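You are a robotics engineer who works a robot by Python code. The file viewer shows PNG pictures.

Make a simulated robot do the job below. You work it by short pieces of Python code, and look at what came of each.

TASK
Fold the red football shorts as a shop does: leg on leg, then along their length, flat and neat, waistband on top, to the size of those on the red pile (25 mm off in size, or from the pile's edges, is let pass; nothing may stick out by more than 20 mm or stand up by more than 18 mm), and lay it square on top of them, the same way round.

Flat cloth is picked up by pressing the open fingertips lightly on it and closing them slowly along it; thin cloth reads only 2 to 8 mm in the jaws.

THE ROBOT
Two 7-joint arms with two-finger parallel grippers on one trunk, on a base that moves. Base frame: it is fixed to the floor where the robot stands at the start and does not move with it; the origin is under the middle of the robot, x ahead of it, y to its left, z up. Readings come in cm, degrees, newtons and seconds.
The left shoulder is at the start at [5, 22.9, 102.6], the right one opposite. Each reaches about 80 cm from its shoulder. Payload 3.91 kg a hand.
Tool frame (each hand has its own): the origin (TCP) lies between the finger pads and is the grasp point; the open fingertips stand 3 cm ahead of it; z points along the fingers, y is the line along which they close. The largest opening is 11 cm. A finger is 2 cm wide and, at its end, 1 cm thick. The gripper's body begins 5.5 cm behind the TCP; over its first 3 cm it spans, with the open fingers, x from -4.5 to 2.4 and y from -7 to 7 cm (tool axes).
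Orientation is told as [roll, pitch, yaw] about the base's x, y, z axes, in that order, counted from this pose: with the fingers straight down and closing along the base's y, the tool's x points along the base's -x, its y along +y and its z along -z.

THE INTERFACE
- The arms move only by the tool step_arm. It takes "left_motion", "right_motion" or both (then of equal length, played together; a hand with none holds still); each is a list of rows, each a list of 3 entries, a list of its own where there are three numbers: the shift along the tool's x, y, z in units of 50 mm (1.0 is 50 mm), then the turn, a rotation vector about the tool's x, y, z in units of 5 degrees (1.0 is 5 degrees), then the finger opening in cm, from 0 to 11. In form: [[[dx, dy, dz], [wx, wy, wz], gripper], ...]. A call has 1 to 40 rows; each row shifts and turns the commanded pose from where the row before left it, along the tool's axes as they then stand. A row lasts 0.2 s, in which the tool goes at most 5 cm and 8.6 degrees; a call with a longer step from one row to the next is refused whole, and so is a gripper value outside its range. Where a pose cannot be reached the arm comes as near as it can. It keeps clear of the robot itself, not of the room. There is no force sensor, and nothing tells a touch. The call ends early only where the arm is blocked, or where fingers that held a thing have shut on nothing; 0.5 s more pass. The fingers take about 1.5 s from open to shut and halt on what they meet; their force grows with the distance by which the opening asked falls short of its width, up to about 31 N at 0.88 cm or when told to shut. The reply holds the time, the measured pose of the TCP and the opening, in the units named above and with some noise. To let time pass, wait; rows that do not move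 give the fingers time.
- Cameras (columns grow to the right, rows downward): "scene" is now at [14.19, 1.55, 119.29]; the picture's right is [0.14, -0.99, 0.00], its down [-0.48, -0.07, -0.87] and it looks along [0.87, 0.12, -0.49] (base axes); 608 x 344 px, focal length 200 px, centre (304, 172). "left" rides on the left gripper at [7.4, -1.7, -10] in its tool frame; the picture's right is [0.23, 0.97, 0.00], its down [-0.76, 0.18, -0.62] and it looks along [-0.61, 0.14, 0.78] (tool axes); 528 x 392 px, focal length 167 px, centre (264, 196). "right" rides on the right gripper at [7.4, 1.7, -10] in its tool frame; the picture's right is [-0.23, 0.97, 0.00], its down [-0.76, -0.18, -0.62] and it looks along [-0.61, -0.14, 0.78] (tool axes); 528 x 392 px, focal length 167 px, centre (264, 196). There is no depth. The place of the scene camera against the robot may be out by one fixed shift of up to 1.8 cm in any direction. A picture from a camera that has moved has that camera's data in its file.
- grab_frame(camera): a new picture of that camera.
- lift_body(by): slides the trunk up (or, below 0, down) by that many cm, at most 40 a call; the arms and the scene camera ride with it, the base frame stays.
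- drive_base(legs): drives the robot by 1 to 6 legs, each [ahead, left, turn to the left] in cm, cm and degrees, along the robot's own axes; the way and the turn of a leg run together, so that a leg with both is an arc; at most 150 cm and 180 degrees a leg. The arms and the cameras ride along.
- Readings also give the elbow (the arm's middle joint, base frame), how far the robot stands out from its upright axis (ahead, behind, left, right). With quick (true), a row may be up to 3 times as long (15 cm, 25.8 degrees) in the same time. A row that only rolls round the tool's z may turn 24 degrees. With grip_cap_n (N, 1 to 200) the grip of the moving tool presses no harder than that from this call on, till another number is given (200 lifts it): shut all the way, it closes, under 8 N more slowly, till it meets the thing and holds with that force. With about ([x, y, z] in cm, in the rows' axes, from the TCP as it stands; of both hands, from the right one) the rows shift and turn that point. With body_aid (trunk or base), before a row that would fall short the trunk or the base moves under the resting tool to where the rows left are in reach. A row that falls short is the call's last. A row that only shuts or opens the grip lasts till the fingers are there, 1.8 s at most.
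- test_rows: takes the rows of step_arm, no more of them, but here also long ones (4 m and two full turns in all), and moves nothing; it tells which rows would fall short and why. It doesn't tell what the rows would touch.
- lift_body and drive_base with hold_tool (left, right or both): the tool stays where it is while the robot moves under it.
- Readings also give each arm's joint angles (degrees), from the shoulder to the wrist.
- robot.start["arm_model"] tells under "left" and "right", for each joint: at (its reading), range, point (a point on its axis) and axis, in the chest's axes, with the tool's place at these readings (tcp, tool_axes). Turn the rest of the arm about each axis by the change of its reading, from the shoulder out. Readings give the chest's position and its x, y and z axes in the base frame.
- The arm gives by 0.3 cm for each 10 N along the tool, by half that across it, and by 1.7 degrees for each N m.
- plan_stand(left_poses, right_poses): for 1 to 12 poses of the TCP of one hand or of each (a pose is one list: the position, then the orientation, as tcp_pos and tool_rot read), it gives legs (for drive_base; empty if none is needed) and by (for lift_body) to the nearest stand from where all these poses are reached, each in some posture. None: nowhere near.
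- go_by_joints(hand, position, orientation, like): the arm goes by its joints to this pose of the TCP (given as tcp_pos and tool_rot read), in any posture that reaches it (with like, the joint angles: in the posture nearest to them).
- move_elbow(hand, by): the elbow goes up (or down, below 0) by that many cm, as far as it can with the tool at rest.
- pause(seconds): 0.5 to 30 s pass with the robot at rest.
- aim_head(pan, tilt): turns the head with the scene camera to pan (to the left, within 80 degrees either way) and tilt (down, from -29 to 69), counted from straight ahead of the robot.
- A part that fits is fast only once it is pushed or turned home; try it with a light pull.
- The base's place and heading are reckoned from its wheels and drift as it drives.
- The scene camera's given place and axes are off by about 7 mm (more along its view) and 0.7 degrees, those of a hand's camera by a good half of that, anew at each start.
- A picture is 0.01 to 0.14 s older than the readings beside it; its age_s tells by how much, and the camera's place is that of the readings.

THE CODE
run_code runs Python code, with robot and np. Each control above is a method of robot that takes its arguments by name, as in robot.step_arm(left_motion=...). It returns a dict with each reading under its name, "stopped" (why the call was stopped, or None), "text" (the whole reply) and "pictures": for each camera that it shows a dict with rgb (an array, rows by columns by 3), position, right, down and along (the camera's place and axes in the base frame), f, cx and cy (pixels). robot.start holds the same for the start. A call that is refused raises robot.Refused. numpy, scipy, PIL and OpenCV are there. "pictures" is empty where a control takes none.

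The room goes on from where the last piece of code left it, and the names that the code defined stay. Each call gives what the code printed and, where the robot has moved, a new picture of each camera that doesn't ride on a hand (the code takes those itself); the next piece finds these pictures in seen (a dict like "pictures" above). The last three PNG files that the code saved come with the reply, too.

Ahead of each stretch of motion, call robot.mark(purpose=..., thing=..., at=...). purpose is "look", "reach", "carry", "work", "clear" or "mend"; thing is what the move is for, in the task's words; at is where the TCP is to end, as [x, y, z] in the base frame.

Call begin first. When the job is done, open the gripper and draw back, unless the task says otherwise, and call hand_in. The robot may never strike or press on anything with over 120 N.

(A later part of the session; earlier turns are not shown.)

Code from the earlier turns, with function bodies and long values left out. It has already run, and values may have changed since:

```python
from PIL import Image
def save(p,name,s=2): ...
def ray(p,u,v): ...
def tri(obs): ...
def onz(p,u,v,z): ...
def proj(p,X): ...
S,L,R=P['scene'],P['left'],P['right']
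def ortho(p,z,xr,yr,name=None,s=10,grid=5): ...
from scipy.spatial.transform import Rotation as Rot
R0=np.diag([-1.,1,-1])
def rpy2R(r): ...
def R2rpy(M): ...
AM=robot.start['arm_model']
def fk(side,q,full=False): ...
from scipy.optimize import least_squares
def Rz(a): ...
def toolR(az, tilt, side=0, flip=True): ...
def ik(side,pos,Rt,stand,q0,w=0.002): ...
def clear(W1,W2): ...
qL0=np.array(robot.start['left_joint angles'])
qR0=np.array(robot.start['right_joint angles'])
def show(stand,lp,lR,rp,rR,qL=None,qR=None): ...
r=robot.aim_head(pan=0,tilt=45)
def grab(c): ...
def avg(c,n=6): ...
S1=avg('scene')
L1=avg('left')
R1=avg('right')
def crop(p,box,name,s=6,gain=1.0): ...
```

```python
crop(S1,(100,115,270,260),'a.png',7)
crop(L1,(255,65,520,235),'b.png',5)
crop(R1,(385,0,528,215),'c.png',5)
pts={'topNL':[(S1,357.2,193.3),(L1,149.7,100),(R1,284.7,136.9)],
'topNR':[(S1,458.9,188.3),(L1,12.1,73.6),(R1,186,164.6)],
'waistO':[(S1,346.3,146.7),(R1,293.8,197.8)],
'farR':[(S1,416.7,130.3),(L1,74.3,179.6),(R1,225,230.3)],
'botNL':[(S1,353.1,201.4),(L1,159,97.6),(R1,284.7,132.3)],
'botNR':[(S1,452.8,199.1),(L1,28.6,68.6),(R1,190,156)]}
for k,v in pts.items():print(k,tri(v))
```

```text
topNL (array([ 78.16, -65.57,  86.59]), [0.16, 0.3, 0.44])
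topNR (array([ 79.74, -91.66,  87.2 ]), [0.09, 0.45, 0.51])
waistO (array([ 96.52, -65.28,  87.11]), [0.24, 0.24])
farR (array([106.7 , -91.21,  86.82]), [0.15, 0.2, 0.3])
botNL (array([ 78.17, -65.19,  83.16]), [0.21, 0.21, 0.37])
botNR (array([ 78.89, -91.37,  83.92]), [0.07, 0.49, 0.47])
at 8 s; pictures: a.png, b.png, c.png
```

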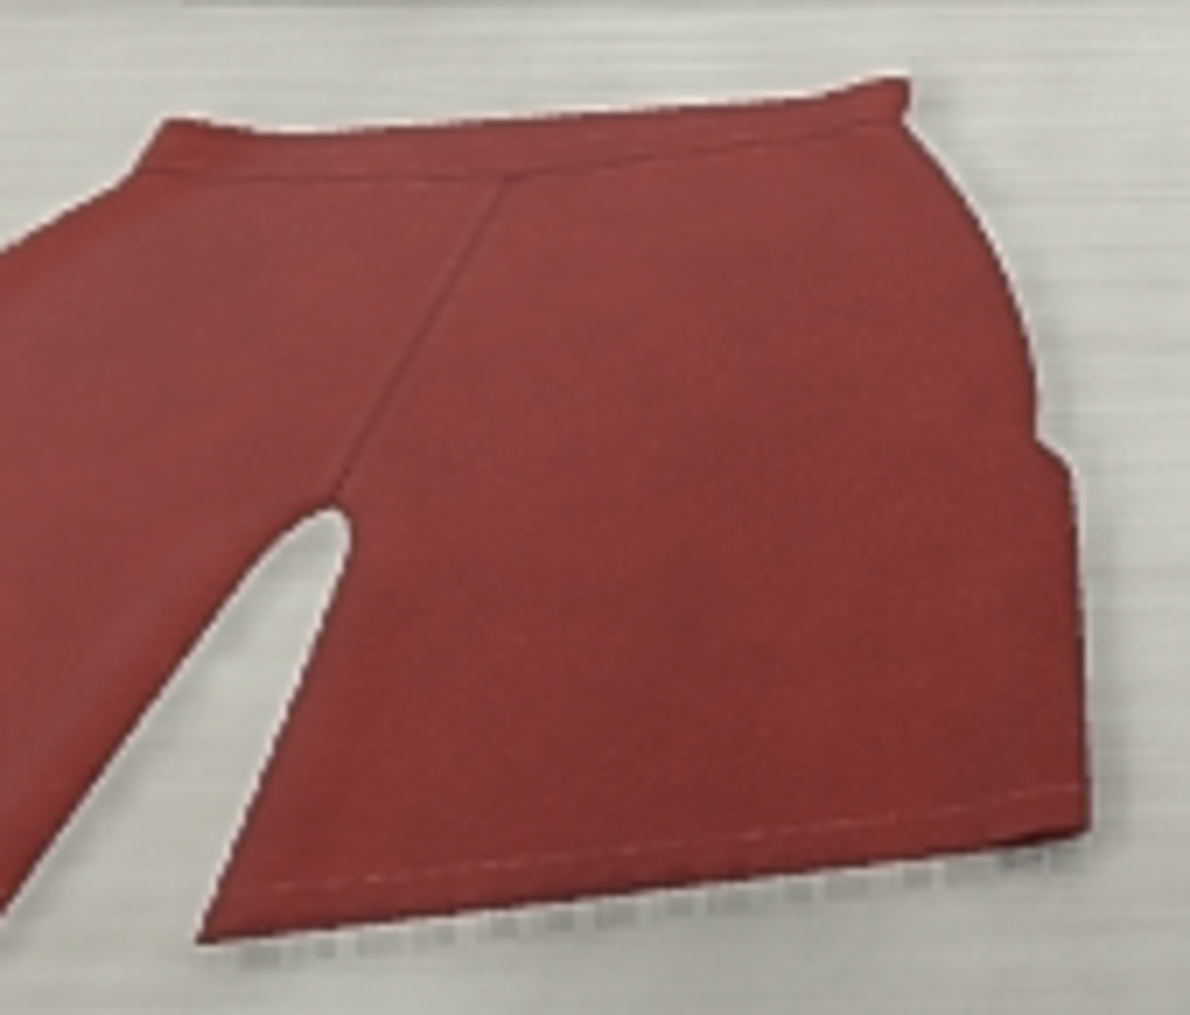

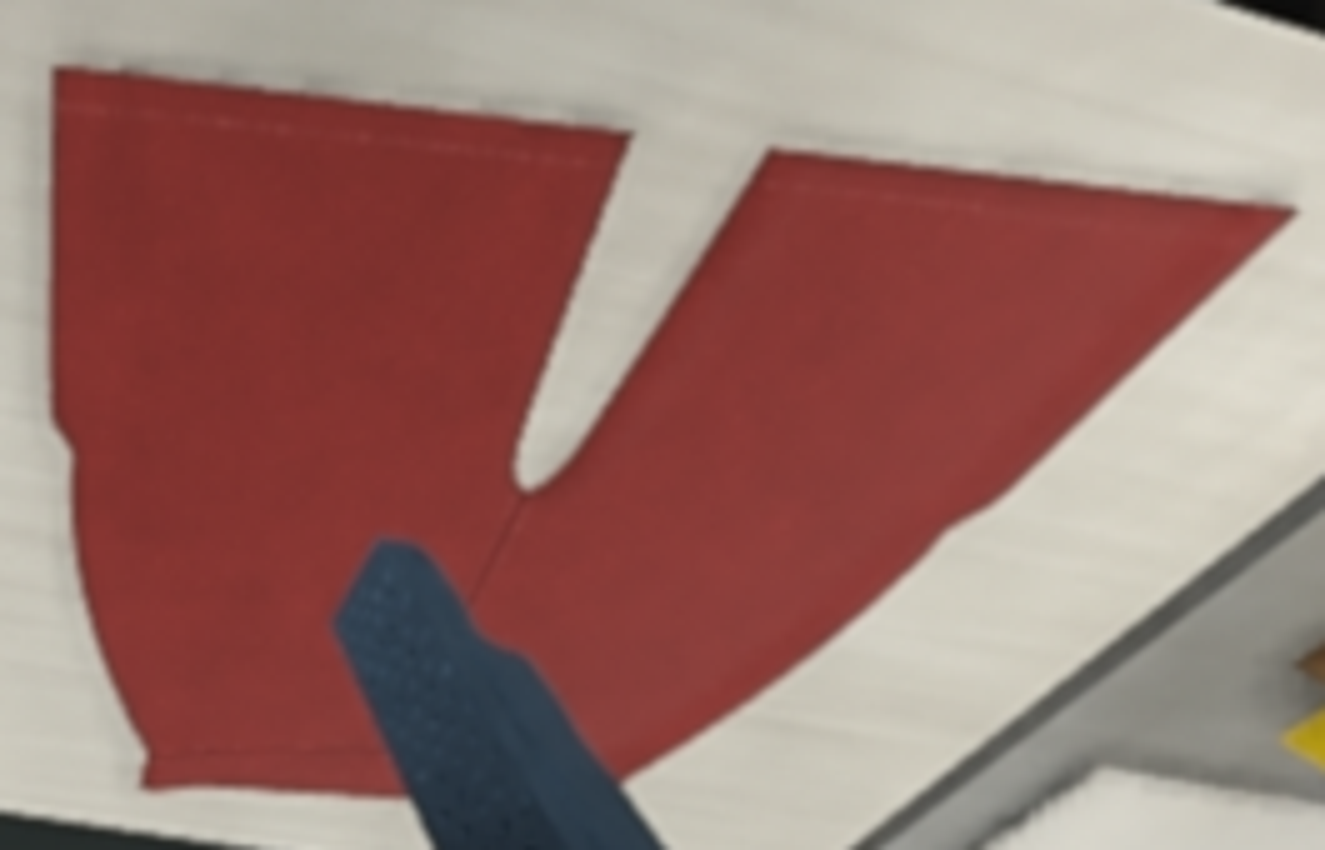

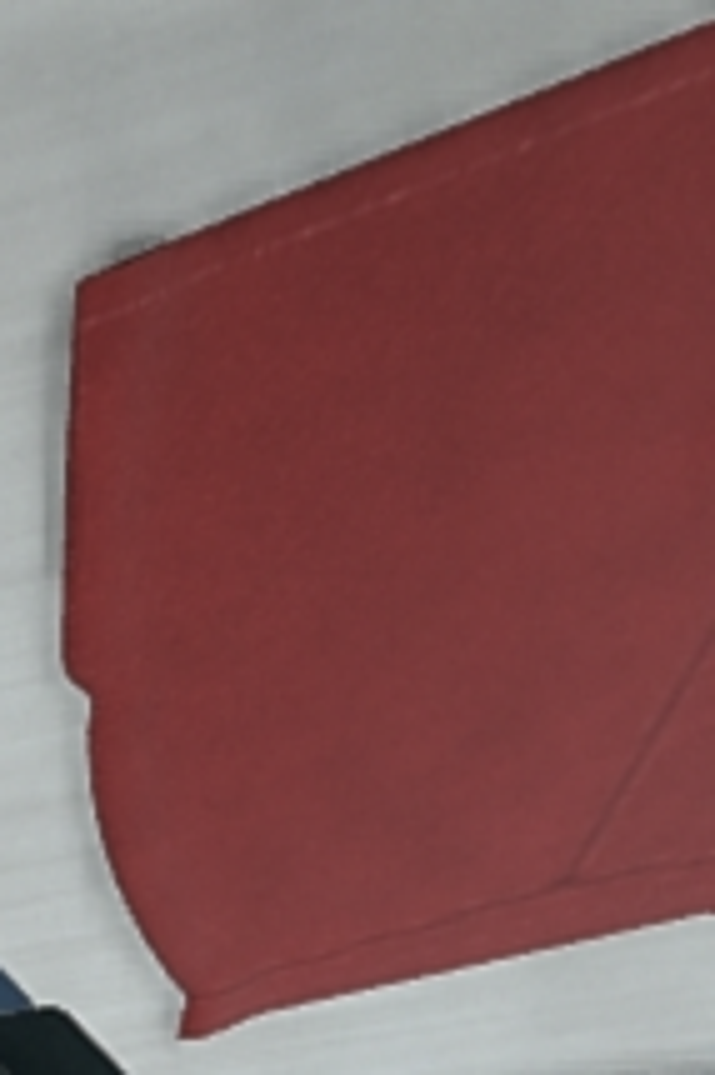

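```python
for p,c,st in ((S,'scene',0),(L,'left',0),(R,'right',0),(S1,'scene',1),(L1,'left',1),(R1,'right',1)): p['cam']=c;p['st']=st
pts.update({'hemRO':[(S1,255.7,233.3),(L1,265.6,78.4),(R1,400.4,56.6),(S,466.7,198.7),(L,44,176.5)],
'hemRI':[(S1,128,249.7),(L1,382.2,91.2),(S,371.7,200.3),(R,303,211)],
'hemLI':[(S1,94.5,253.5),(L1,409,94.6),(S,348.5,200.2),(R,327.5,204.5)],
'hemLO':[(L1,514.6,107),(S,254.2,198.8),(L,284.7,192.5),(R,452.7,172.3)],
'crotch':[(S1,147.4,187.1),(L1,360.4,163.4),(S,348.3,169.7)],
'seamTop':[(S1,172.4,140.7),(R1,499,176.4),(S,338.7,147.2)],
'waistR':[(S1,230,126.1),(L1,283.2,222.8),(R1,420.6,207.6),(S,375.3,141)],
'waistRb':[(S1,229.3,132.4),(L1,284.8,216),(R1,422.2,199.4)],
'notchR':[(S1,248.1,177.6),(L1,269.8,155.4),(R1,403,139)],
'tabC':[(S1,540,286.5),(R1,112.5,71)]})
CAL={c:np.zeros(6) for c in ('scene','left','right')}
def cal(p,C=None):
    C=CAL if C is None else C
    d=C[p['cam']];M=np.array([p['right'],p['down'],p['along']]).T
    q=dict(p);q['position']=p['position']+M@d[:3]
    M=M@Rot.from_rotvec(np.radians(d[3:])).as_matrix()
    q['right'],q['down'],q['along']=M.T
    return q
def drift(q,d):
    q=dict(q);Rm=Rz(d[2]);q['position']=Rm@q['position']+[d[0],d[1],0]
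    for k in ('right','down','along'):q[k]=Rm@q[k]
    return q
def BA(pts,sts=(0,),extra=None):
    names=list(pts);n=len(sts)
    def un(x):
        return {c:x[6*i:6*i+6] for i,c in enumerate(CAL)},{s:x[18+3*i:21+3*i] for i,s in enumerate(sts)},dict(zip(names,x[18+3*n:].reshape(-1,3)))
    def res(x):
        C,D,X=un(x);r=[]
        for k in names:
            for p,u,v in pts[k]:
                q=cal(p,C)
                if p['st'] in D:q=drift(q,D[p['st']])
                a=proj(q,X[k]);r+=[(a[0]-u)/.6,(a[1]-v)/.6]
        r+=list(C['scene']/[.8,.8,1,.5,.5,.5])+list(C['left']/[.35,.35,.4,.4,.4,.4])+list(C['right']/[.35,.35,.4,.4,.4,.4])
        for s in D:r+=list(D[s]/[1,1,1])
        if extra:r+=extra(C,D,X)
        return np.array(r)
    x0=np.r_[np.zeros(18+3*n),np.concatenate([tri(pts[k])[0] for k in names])]
    s=least_squares(res,x0,loss='soft_l1');print('cost',s.cost)
    return un(s.x)
C,D,X=BA(pts)
for k in C:print(k,C[k].round(2))
print(D)
for k in X:print(k,X[k].round(2))
```

```text
cost 9.51538759502819
scene [ 0.3   0.56 -0.75 -0.22 -0.33 -0.02]
left [ 0.35 -0.06 -0.24 -0.19 -0.14  0.7 ]
right [-0.1   0.11  0.04  0.   -0.17 -0.14]
{0: array([-0.43737944, -0.03235489,  0.05024069])}
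topNL [ 78.31 -65.89  85.3 ]
topNR [ 79.76 -92.61  86.07]
waistO [ 97.72 -65.6   85.49]
farR [106.63 -91.62  86.34]
botNL [ 78.33 -65.5   81.72]
botNR [ 78.9  -92.35  82.68]
hemRO [ 68.16 -40.58  82.16]
hemRI [ 63.91 -12.18  81.93]
hemLI [62.91 -5.32 82.  ]
hemLO [58.8  22.81 82.45]
crotch [82.42 -6.05 82.04]
seamTop [105.16  -2.49  82.09]
waistR [114.73 -21.37  82.18]
waistRb [111.01 -21.89  81.74]
notchR [ 86.81 -34.63  81.68]
tabC [ 57.93 -99.81  81.49]
at 8 s; pictures: none, as the robot has not moved
```

```python
CAL.update(C)
ortho(cal(S1),82,(48,122),(-50,30),'a.png',s=13);
ortho(cal(L1),82,(48,122),(-50,30),'b.png',s=13);
ortho(cal(S1),85.8,(68,118),(-104,-54),'c.png',s=18);
```

```text
at 8 s; pictures: a.png, b.png, c.png
```

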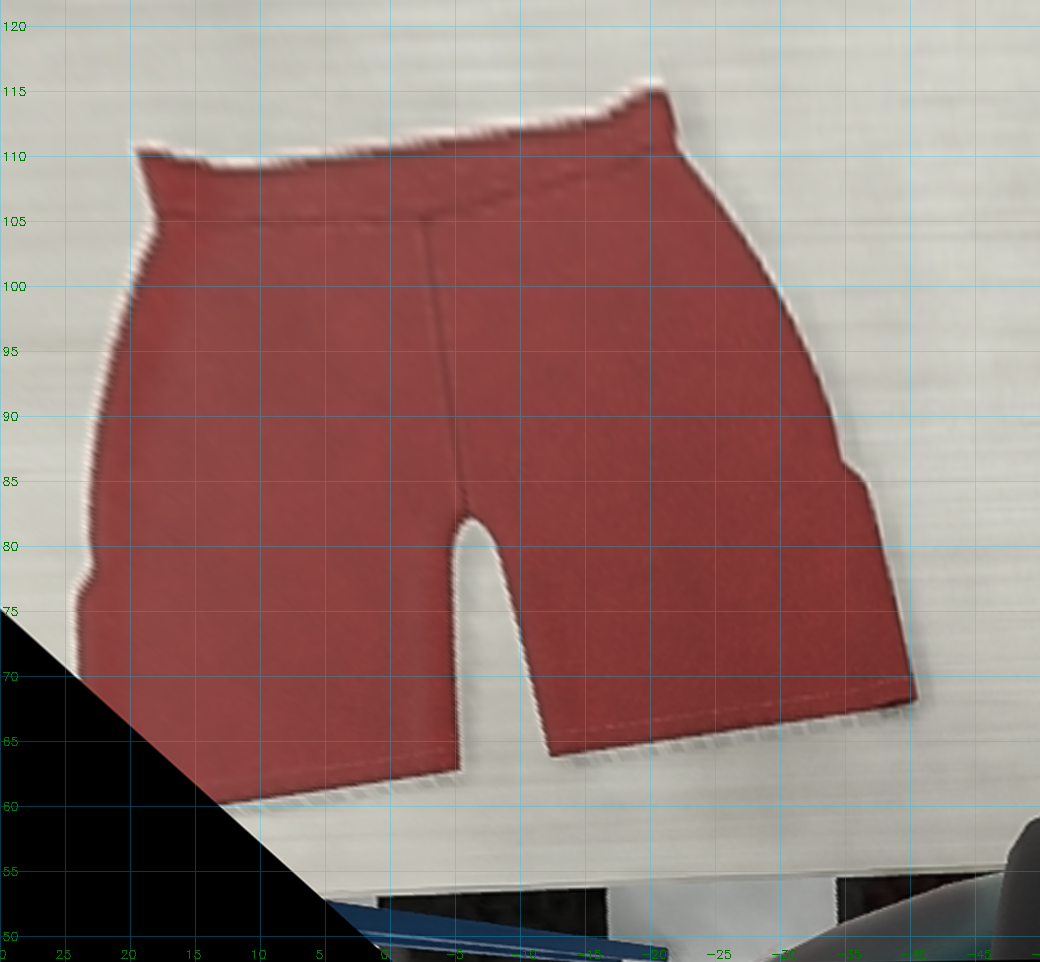

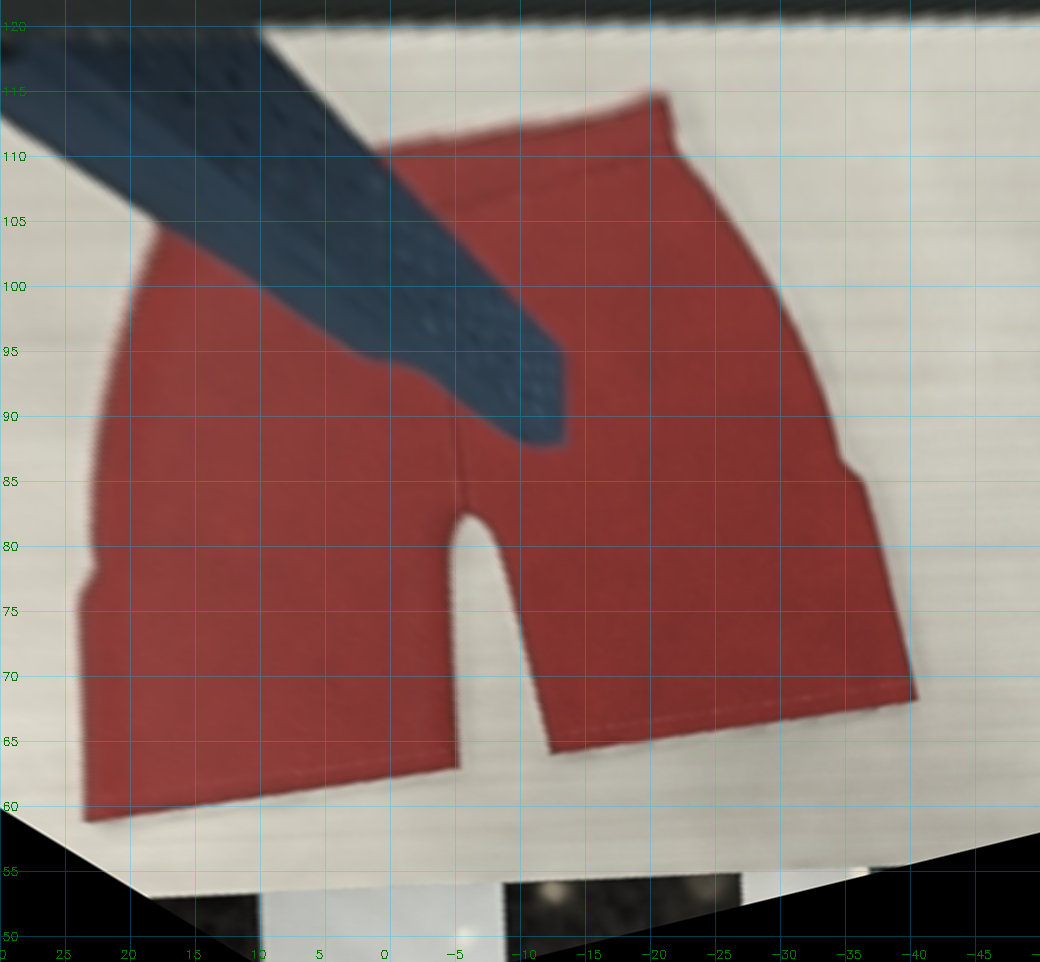

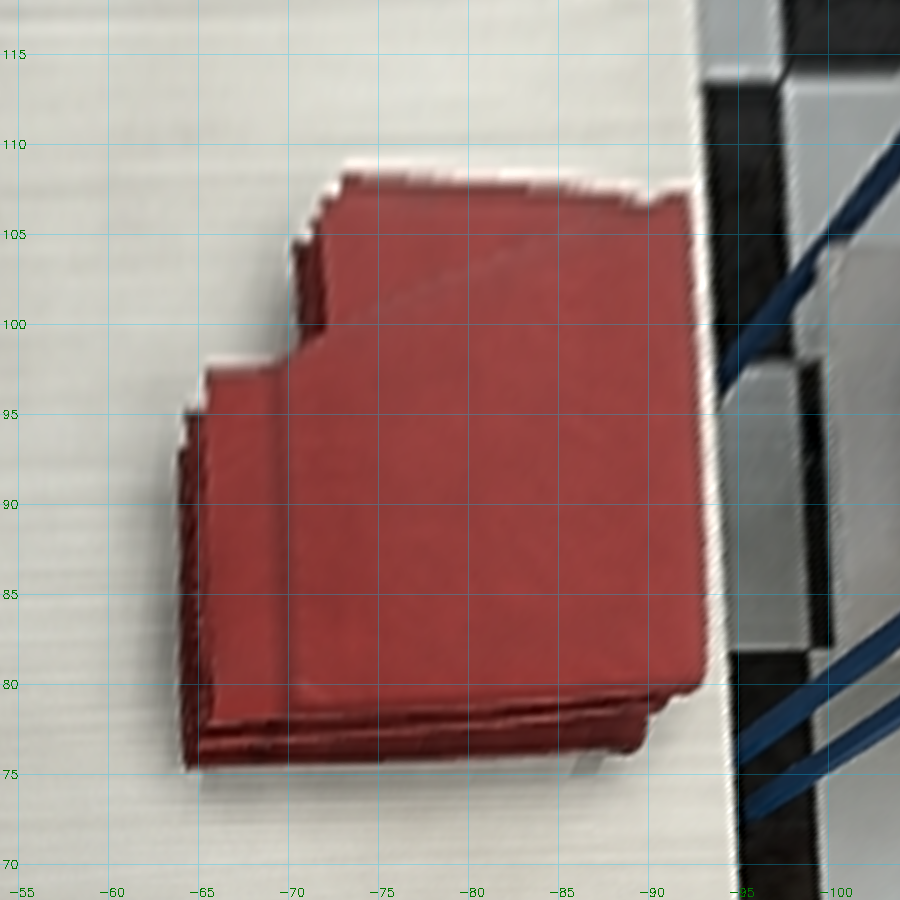

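```python
ST={}
def upd(r):
    for k,v in r.items():
        if k not in('pictures',):ST[k]=v
    return r
def pose(side): return np.array(ST[side+'_tcp_pos'],float),rpy2R(ST[side+'_tool_rot'])
def stand():
    c=ST['chest position'];return (c[0],c[1],ST['robot x, y, heading'][2],c[2])
def brief():
    for s in('left','right'):print(s,ST[s+'_tcp_pos'],ST[s+'_tool_rot'],'grip',ST[s+'_grip_width'],'q',ST[s+'_joint angles'],'elb',ST[s+'_elbow'])
    print('base',ST['robot x, y, heading'],'chest',ST['chest position'],'t',ST['time_s'],'stopped',ST['stopped'])
def drive_to(x,y,h,**kw):
    bx,by,bh=ST['robot x, y, heading'];d=Rz(-bh)@[x-bx,y-by,0];t=np.radians(h-bh)
    if abs(t)>1e-3:   # a leg with a turn is an arc
        V=np.array([[np.sin(t),-(1-np.cos(t))],[1-np.cos(t),np.sin(t)]])/t;d=np.linalg.solve(V,d[:2])
    return upd(robot.drive_base(legs=[[float(d[0]),float(d[1]),float(h-bh)]],**kw))
upd(robot.grab_frame(camera='scene'))
robot.mark(purpose='reach',thing='red football shorts, right side',at=[71,-38,93])
r=drive_to(38.5,-52,50)
r=upd(robot.aim_head(pan=-25,tilt=48))
brief()
```

```text
Traceback (most recent call last):
  File "code14", line 19, in <module>
    r=drive_to(38.5,-52,50)
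  File "code14", line 13, in drive_to
    bx,by,bh=ST['robot x, y, heading'];d=Rz(-bh)@[x-bx,y-by,0];t=np.radians(h-bh)
             ~~^^^^^^^^^^^^^^^^^^^^^^^
KeyError: 'robot x, y, heading'
at 8 s; pictures: none, as the robot has not moved
```

```python
upd(r)
robot.mark(purpose='reach',thing='red football shorts, right side',at=[71,-38,93])
r=drive_to(38.5,-52,50)
r=upd(robot.aim_head(pan=-25,tilt=48))
brief()
```

```text
left [59.04, -16.43, 119.61] [-0.1, -0.1, 44.0] grip 11.0 q [138.5, 29.8, -106.5, 92.7, -48.5, 97.8, -119.8] elb [30.19, -9.6, 133.19]
right [77.23, -39.41, 116.13] [0.4, -0.1, 43.8] grip 11.0 q [138.1, 42.5, -107.0, 106.0, -52.2, 96.7, -119.8] elb [82.88, -68.61, 130.22]
base [38.04, -52.53, 43.4] chest [38.06, -52.66, 112.67] t 16.1 stopped None
at 16 s; pictures: scene
```

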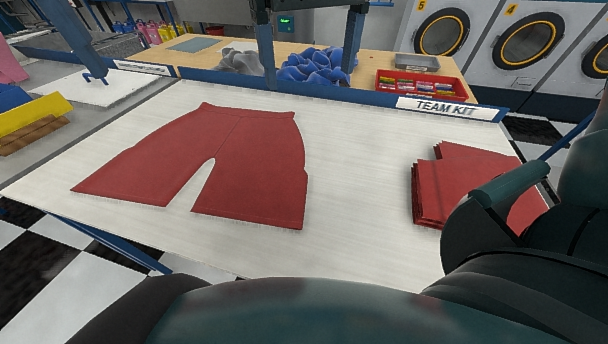

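```python
print(ST['text'])
def shot(c,st,n=4):
    p=avg(c,n);p['cam']=c;p['st']=st;return p
S2=shot('scene',2);L2=shot('left',2);R2=shot('right',2)
ortho(cal(S2),82,(40,122),(-70,40),'a.png',s=10);
save(L2,'b.png');save(R2,'c.png')
```

```text
time_s: 16.1
left_tcp_pos: [59.04, -16.43, 119.61]
left_tool_rot: [-0.1, -0.1, 44.0]
left_grip_width: 11.0
left_joint angles: [138.5, 29.8, -106.5, 92.7, -48.5, 97.8, -119.8]
left_elbow: [30.19, -9.6, 133.19]
right_tcp_pos: [77.23, -39.41, 116.13]
right_tool_rot: [0.4, -0.1, 43.8]
right_grip_width: 11.0
right_joint angles: [138.1, 42.5, -107.0, 106.0, -52.2, 96.7, -119.8]
right_elbow: [82.88, -68.61, 130.22]
trunk travel left (down, up): [-34.7, 15.6]
robot x, y, heading: [38.04, -52.53, 43.4]
stands out: [45.0, 30.0, 44.0, 49.0]
chest position: [38.06, -52.66, 112.67]
chest axes: [[0.7259, 0.6878, 0.0], [-0.6878, 0.7259, 0.0], [0.0, 0.0, 1.0]]
head pan, tilt: [-25.0, 48.0]
at 16 s; pictures: a.png, b.png, c.png
```

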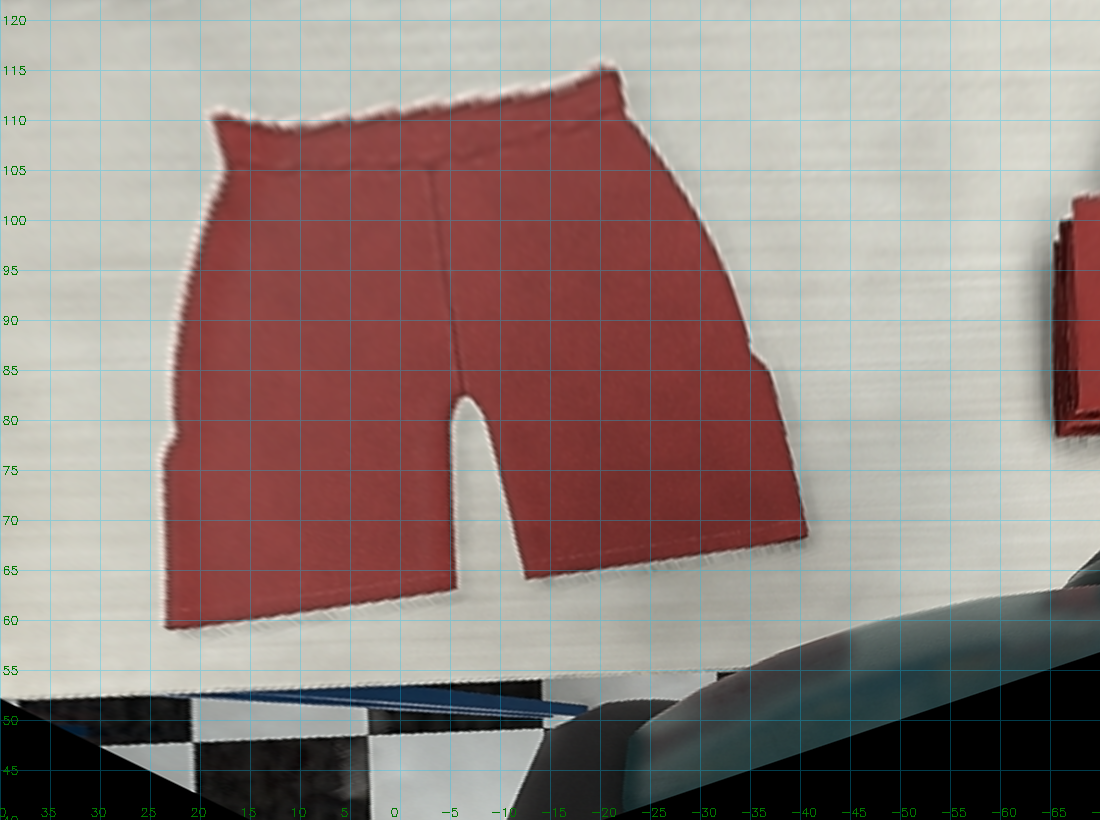

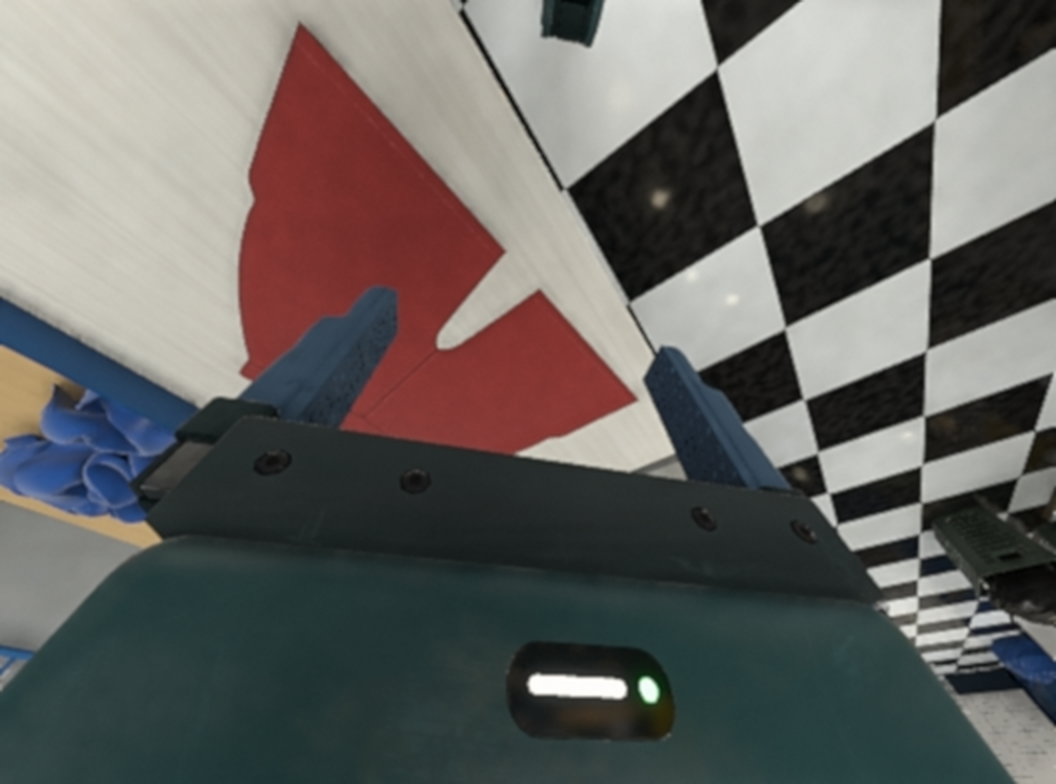

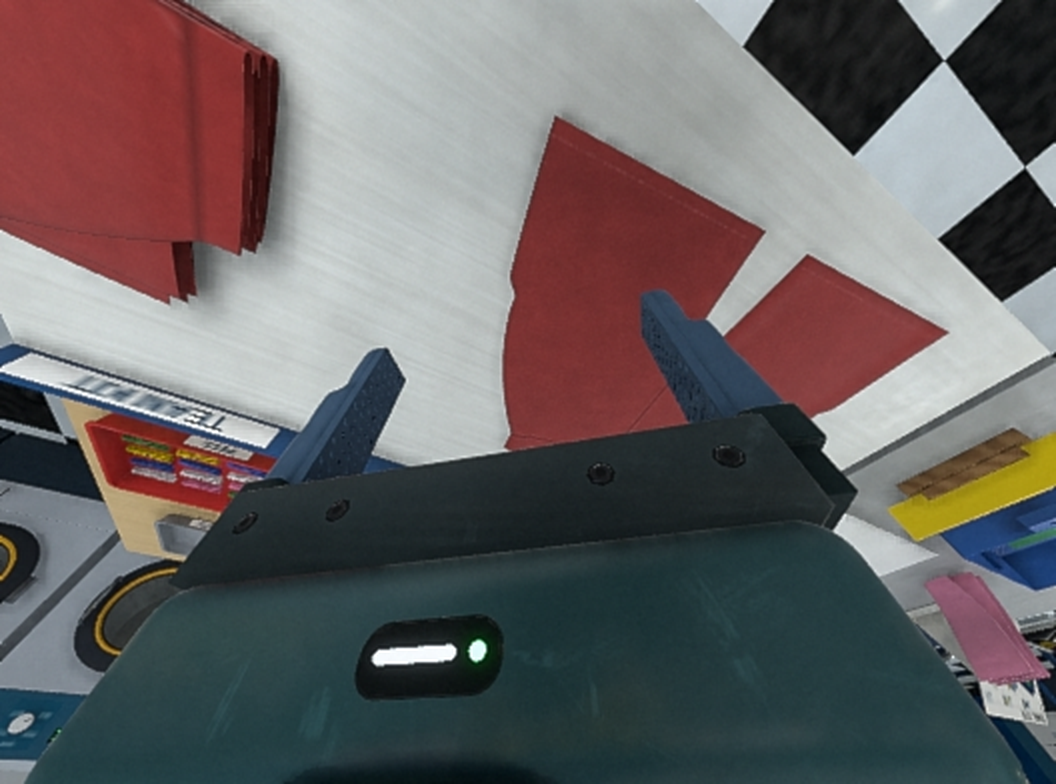

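```python
from scipy.spatial.transform import Slerp
def to_rows(p0,Ra,poses):
    rows=[];p=np.array(p0,float);Rc=Ra
    for (q,Rq,g) in poses:
        d=Rc.T@(np.array(q)-p)/5;w=np.degrees(Rot.from_matrix(Rc.T@Rq).as_rotvec())/5
        rows.append([[float(x) for x in d],[float(x) for x in w],float(g)]);p=np.array(q,float);Rc=Rq
    return rows
def ease(n,a=0.25):
    t=(np.arange(n)+.5)/n;v=np.minimum(1,np.minimum(t,1-t)/a) if a>0 else np.ones(n);return np.cumsum(v)/v.sum()
def seg(A,B,n,a=0.25):
    s=ease(n,a);sl=Slerp([0,1],Rot.from_matrix([A[1],B[1]]))
    return [(np.array(A[0])+(np.array(B[0])-A[0])*t,sl(min(t,1)).as_matrix(),A[2]+(B[2]-A[2])*t) for t in s]
def rollseg(A,B,n,sign,a=0.2):
    # like seg, with a half turn about the tool's z in the given sense
    Bf=(B[0],B[1]@Rz(-sign*180),B[2])
    return [(p,Rm@Rz(sign*180*t),g) for (p,Rm,g),t in zip(seg(A,Bf,n,a),ease(n,a))]
def tipP(tip,Rm,g): return (np.array(tip,float)-3*Rm[:,2],Rm,g)
def simq(side,poses,st=None,q=None):
    st=stand() if st is None else st;q=ST[side+'_joint angles'] if q is None else q;out=[]
    for p,Rm,g in poses:
        q,e,W=ik(side,p,Rm,st,q);out.append((q,e,W))
    return out
def mx(rows): return round(max(np.linalg.norm(r[0]) for r in rows)*5,1),round(max(np.linalg.norm(r[1]) for r in rows)*5,1)
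RL=toolR(11,20);RR=toolR(22,45)
A=(*pose('left'),11);B=(*pose('right'),11)
PL=rollseg(A,tipP([70.4,-37,89],RL,4.5),30,-1);PR=rollseg(B,tipP([109.5,-19.4,89],RR,4.5),30,+1)
a=simq('left',PL);b=simq('right',PR)
for i in range(0,30,4):print(i,a[i][0].round(),round(a[i][1],2),b[i][0].round(),round(b[i][1],2),round(clear(a[i][2],b[i][2]),1))
print(a[-1][0].round(),b[-1][0].round())
rl=to_rows(A[0],A[1],PL);rr=to_rows(B[0],B[1],PR);print(mx(rl),mx(rr))
t=robot.test_rows(left_motion=rl,right_motion=rr);print(t['text'])
```

```text
0 [ 139.   30. -107.   93.  -48.   98. -119.] 0.0 [ 138.   42. -107.  106.  -52.   96. -119.] 0.0 29.3
4 [ 139.   28. -109.   98.  -48.   91. -104.] 0.0 [ 138.   42. -112.  105.  -58.   91. -105.] 0.0 27.9
8 [ 141.   24. -114.  105.  -49.   78.  -75.] 0.0 [ 136.   39. -120.  103.  -67.   80.  -76.] 0.0 25.7
12 [ 143.   17. -120.  110.  -50.   63.  -45.] 0.0 [ 132.   35. -127.   98.  -76.   69.  -43.] 0.0 24.7
16 [ 145.    6. -125.  114.  -50.   48.  -14.] 0.0 [ 126.   30. -133.   91.  -84.   59.   -8.] 0.0 25.0
20 [ 148.   -7. -130.  115.  -48.   33.   15.] 0.0 [ 118.   25. -136.   81.  -93.   50.   28.] 0.0 26.0
24 [ 151.  -23. -134.  113.  -41.   18.   41.] 0.0 [ 108.   19. -137.   66. -101.   44.   64.] 0.0 24.3
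28 [ 143.  -22. -131.  112.  -69.   22.   79.] 0.0 [ 101.   15. -137.   55. -104.   42.   80.] 0.01 21.7
[ 143.  -23. -131.  112.  -69.   21.   80.] [ 101.   15. -137.   55. -104.   42.   81.]
(np.float64(1.5), np.float64(6.2)) (np.float64(1.8), np.float64(8.6))
every row is in reach
at 16 s; pictures: scene
```

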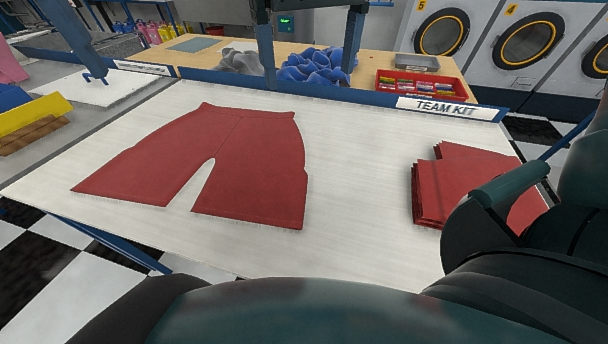

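```python
EL=tipP([70.4,-37,89],RL,4.5);ER=tipP([109.5,-19.4,89],RR,4.5)
PL=rollseg(A,EL,31,-1);PR=rollseg(B,ER,31,+1)
t=robot.test_rows(left_motion=to_rows(A[0],A[1],PL+seg(EL,tipP([70.4,-37,82],RL,4.5),4)),right_motion=to_rows(B[0],B[1],PR+seg(ER,tipP([110.3,-19.2,82],RR,4.5),4)));print(t['text'])
CMD={'left':A,'right':B}
def go(left=None,right=None,test=False,**kw):
    m={}
    for s,Pq in(('left',left),('right',right)):
        if Pq is not None:m[s+'_motion']=to_rows(CMD[s][0],CMD[s][1],Pq)
    if test:
        t=robot.test_rows(**m);print(t['text'],[mx(v) for v in m.values()]);return t
    r=upd(robot.step_arm(**m,**kw))
    for s,Pq in(('left',left),('right',right)):
        if Pq is not None:
            CMD[s]=Pq[-1];p,Rm=pose(s)
            print(s,'off',(p-CMD[s][0]).round(2),np.degrees(Rot.from_matrix(Rm@CMD[s][1].T).as_rotvec()).round(1),'grip',ST[s+'_grip_width'],'tip',(p+3*Rm[:,2]).round(2))
    if r['stopped']:print('STOPPED',r['stopped'],r['text'])
    return r
if 'every row' in t['text']:
    robot.mark(purpose='reach',thing='red football shorts, right hem and waist corners',at=[float(x) for x in ER[0]])
    r=go(PL,PR);print(r['text'])
    S3=shot('scene',2);L3=shot('left',2);R3=shot('right',2)
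    save(S3,'a.png');save(L3,'b.png');save(R3,'c.png')
```

```text
every row is in reach
left off [-0.02  0.06 -0.02] [-0.1  0.1 -0.2] grip 4.56 tip [ 70.37 -36.95  88.98]
right off [-0.05 -0.01 -0.06] [-0.1  0.1  0.2] grip 4.4 tip [109.44 -19.4   88.93]
time_s: 23.5
left_tcp_pos: [69.37, -37.14, 91.8]
left_tool_rot: [0.1, 19.9, -169.2]
left_grip_width: 4.56
left_joint angles: [120.7, -7.2, -117.7, 111.6, -92.9, 48.3, 87.0]
left_elbow: [49.2, -18.29, 127.39]
right_tcp_pos: [107.48, -20.2, 91.06]
right_tool_rot: [0.1, 44.9, -157.7]
right_grip_width: 4.4
right_joint angles: [95.6, 19.8, -121.7, 55.2, -114.8, 48.2, 77.0]
right_elbow: [85.09, -51.88, 114.42]
left joints allow a turn about the tool's z of: [260.0, -90.0]
right joints allow a turn about the tool's z of: [100.0, -250.0]
trunk travel left (down, up): [-34.7, 15.6]
robot x, y, heading: [38.04, -52.53, 43.4]
stands out: [76.0, 30.0, 30.0, 39.0]
chest position: [38.08, -52.68, 112.61]
chest axes: [[0.7259, 0.6878, 0.0], [-0.6878, 0.7259, 0.0001], [0.0001, -0.0001, 1.0]]
head pan, tilt: [-25.0, 48.0]
at 24 s; pictures: scene, a.png, b.png, c.png
```

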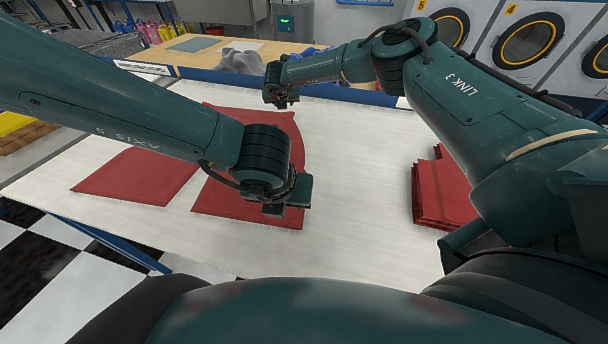

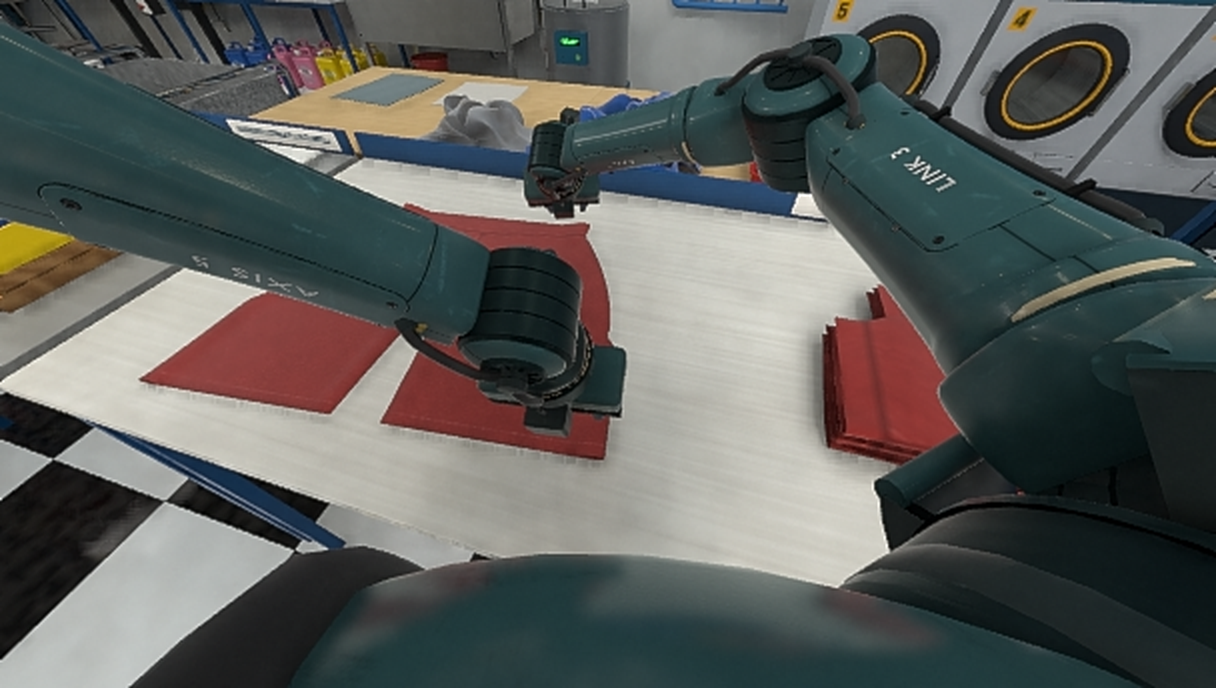

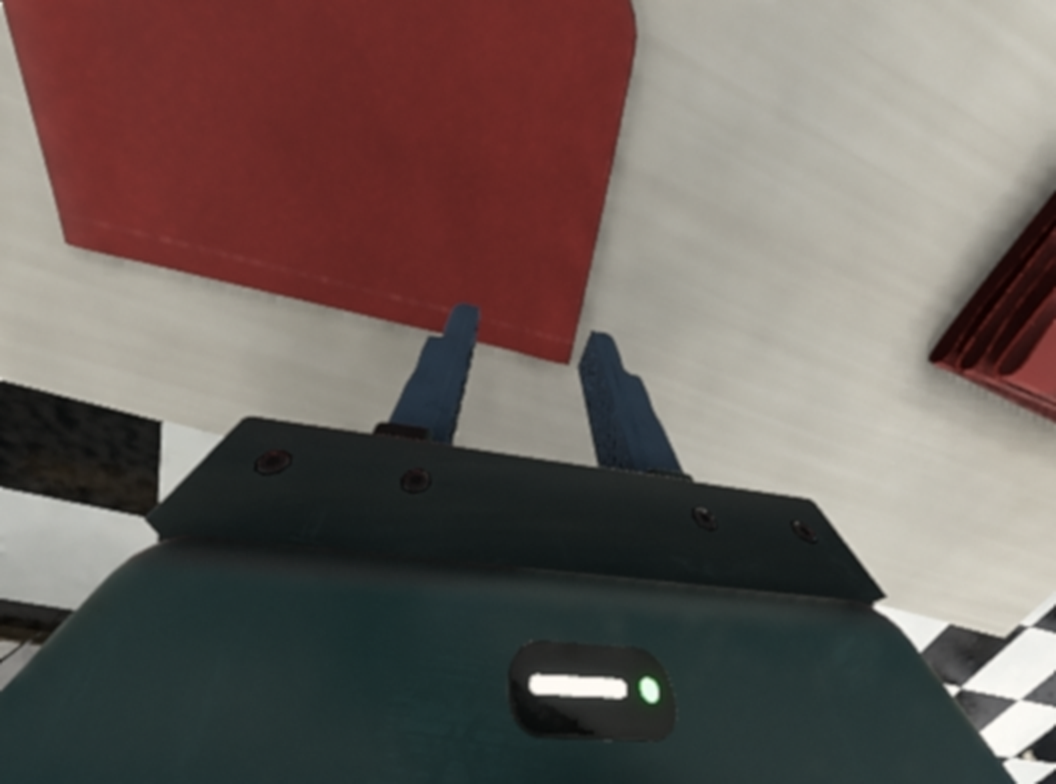

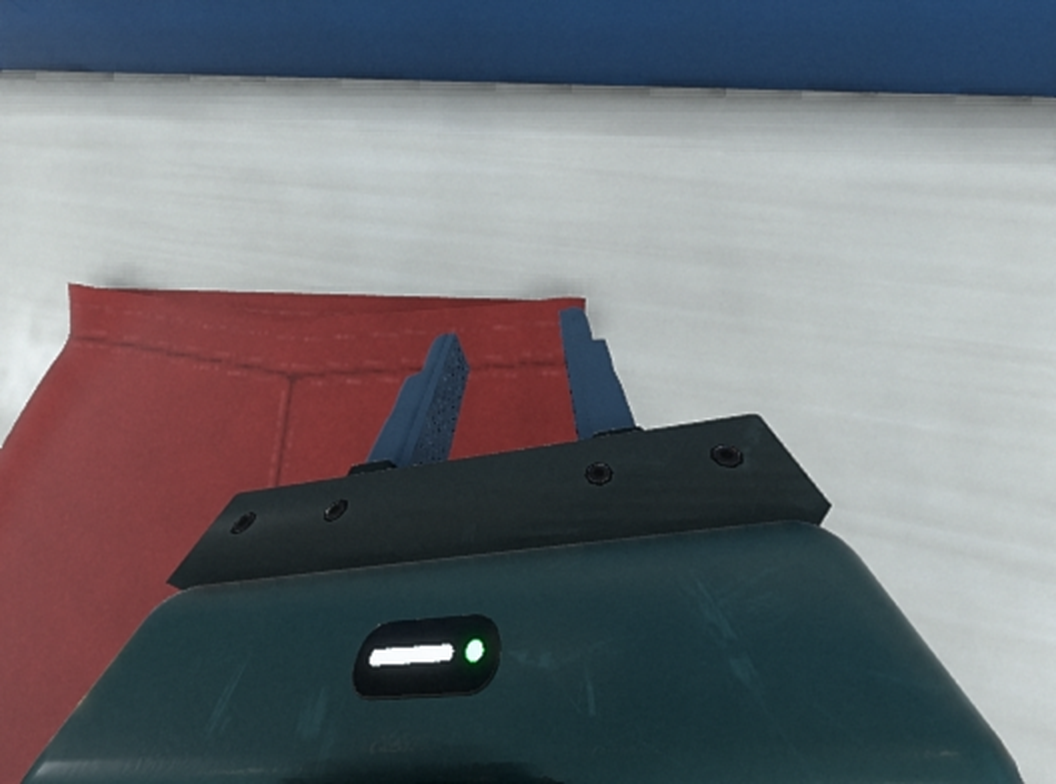

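```python
crop(L3,(200,130,340,240),'a.png',9,1.4)
crop(R3,(130,125,330,240),'b.png',7,1.3)
crop(R2,(0,10,150,160),'c.png',7,1.4)
def tippts(side,g=None):
    p,Rm=pose(side);g=ST[side+'_grip_width'] if g is None else g
    return [p+Rm@[x,s*(g/2+y),3] for s in(-1,1) for x in(1,-1) for y in(0,1)]
for s,p in(('left',L3),('right',R3)):
    print(s,[np.round(proj(cal(p),x),1).tolist() for x in tippts(s)])
    print(' raw',[np.round(proj(p,x),1).tolist() for x in tippts(s)])
for k in('hemRO','hemRI'):print(k,proj(cal(L3),X[k]))
for k in('waistR','waistRb','seamTop'):print(k,proj(cal(R3),X[k]))
```

```text
left [[235.3, 156.1], [223.4, 153.7], [232.8, 175.8], [221.9, 173.8], [286.7, 166.5], [297.4, 168.6], [280.4, 184.6], [290.4, 186.4]]
 raw [[239.1, 155.0], [227.1, 152.4], [236.1, 175.0], [225.0, 172.8], [291.1, 166.2], [301.8, 168.5], [284.1, 184.5], [294.2, 186.5]]
right [[238.4, 164.4], [227.5, 166.7], [245.2, 183.0], [235.1, 184.9], [288.7, 153.7], [300.8, 151.2], [291.7, 174.0], [302.9, 171.8]]
 raw [[236.7, 165.8], [225.9, 168.1], [243.6, 184.2], [233.6, 186.1], [286.8, 155.1], [298.9, 152.5], [290.0, 175.1], [301.1, 173.0]]
hemRO (np.float64(275.11660046187956), np.float64(186.35260812802753))
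hemRI (np.float64(29.037245257826385), np.float64(131.35467349327536))
waistR (np.float64(297.67869227527694), np.float64(145.5560002230853))
waistRb (np.float64(295.4484123406857), np.float64(175.0729064769038))
seamTop (np.float64(154.63829889124395), np.float64(188.40266517992168))
at 24 s; pictures: a.png, b.png, c.png
```

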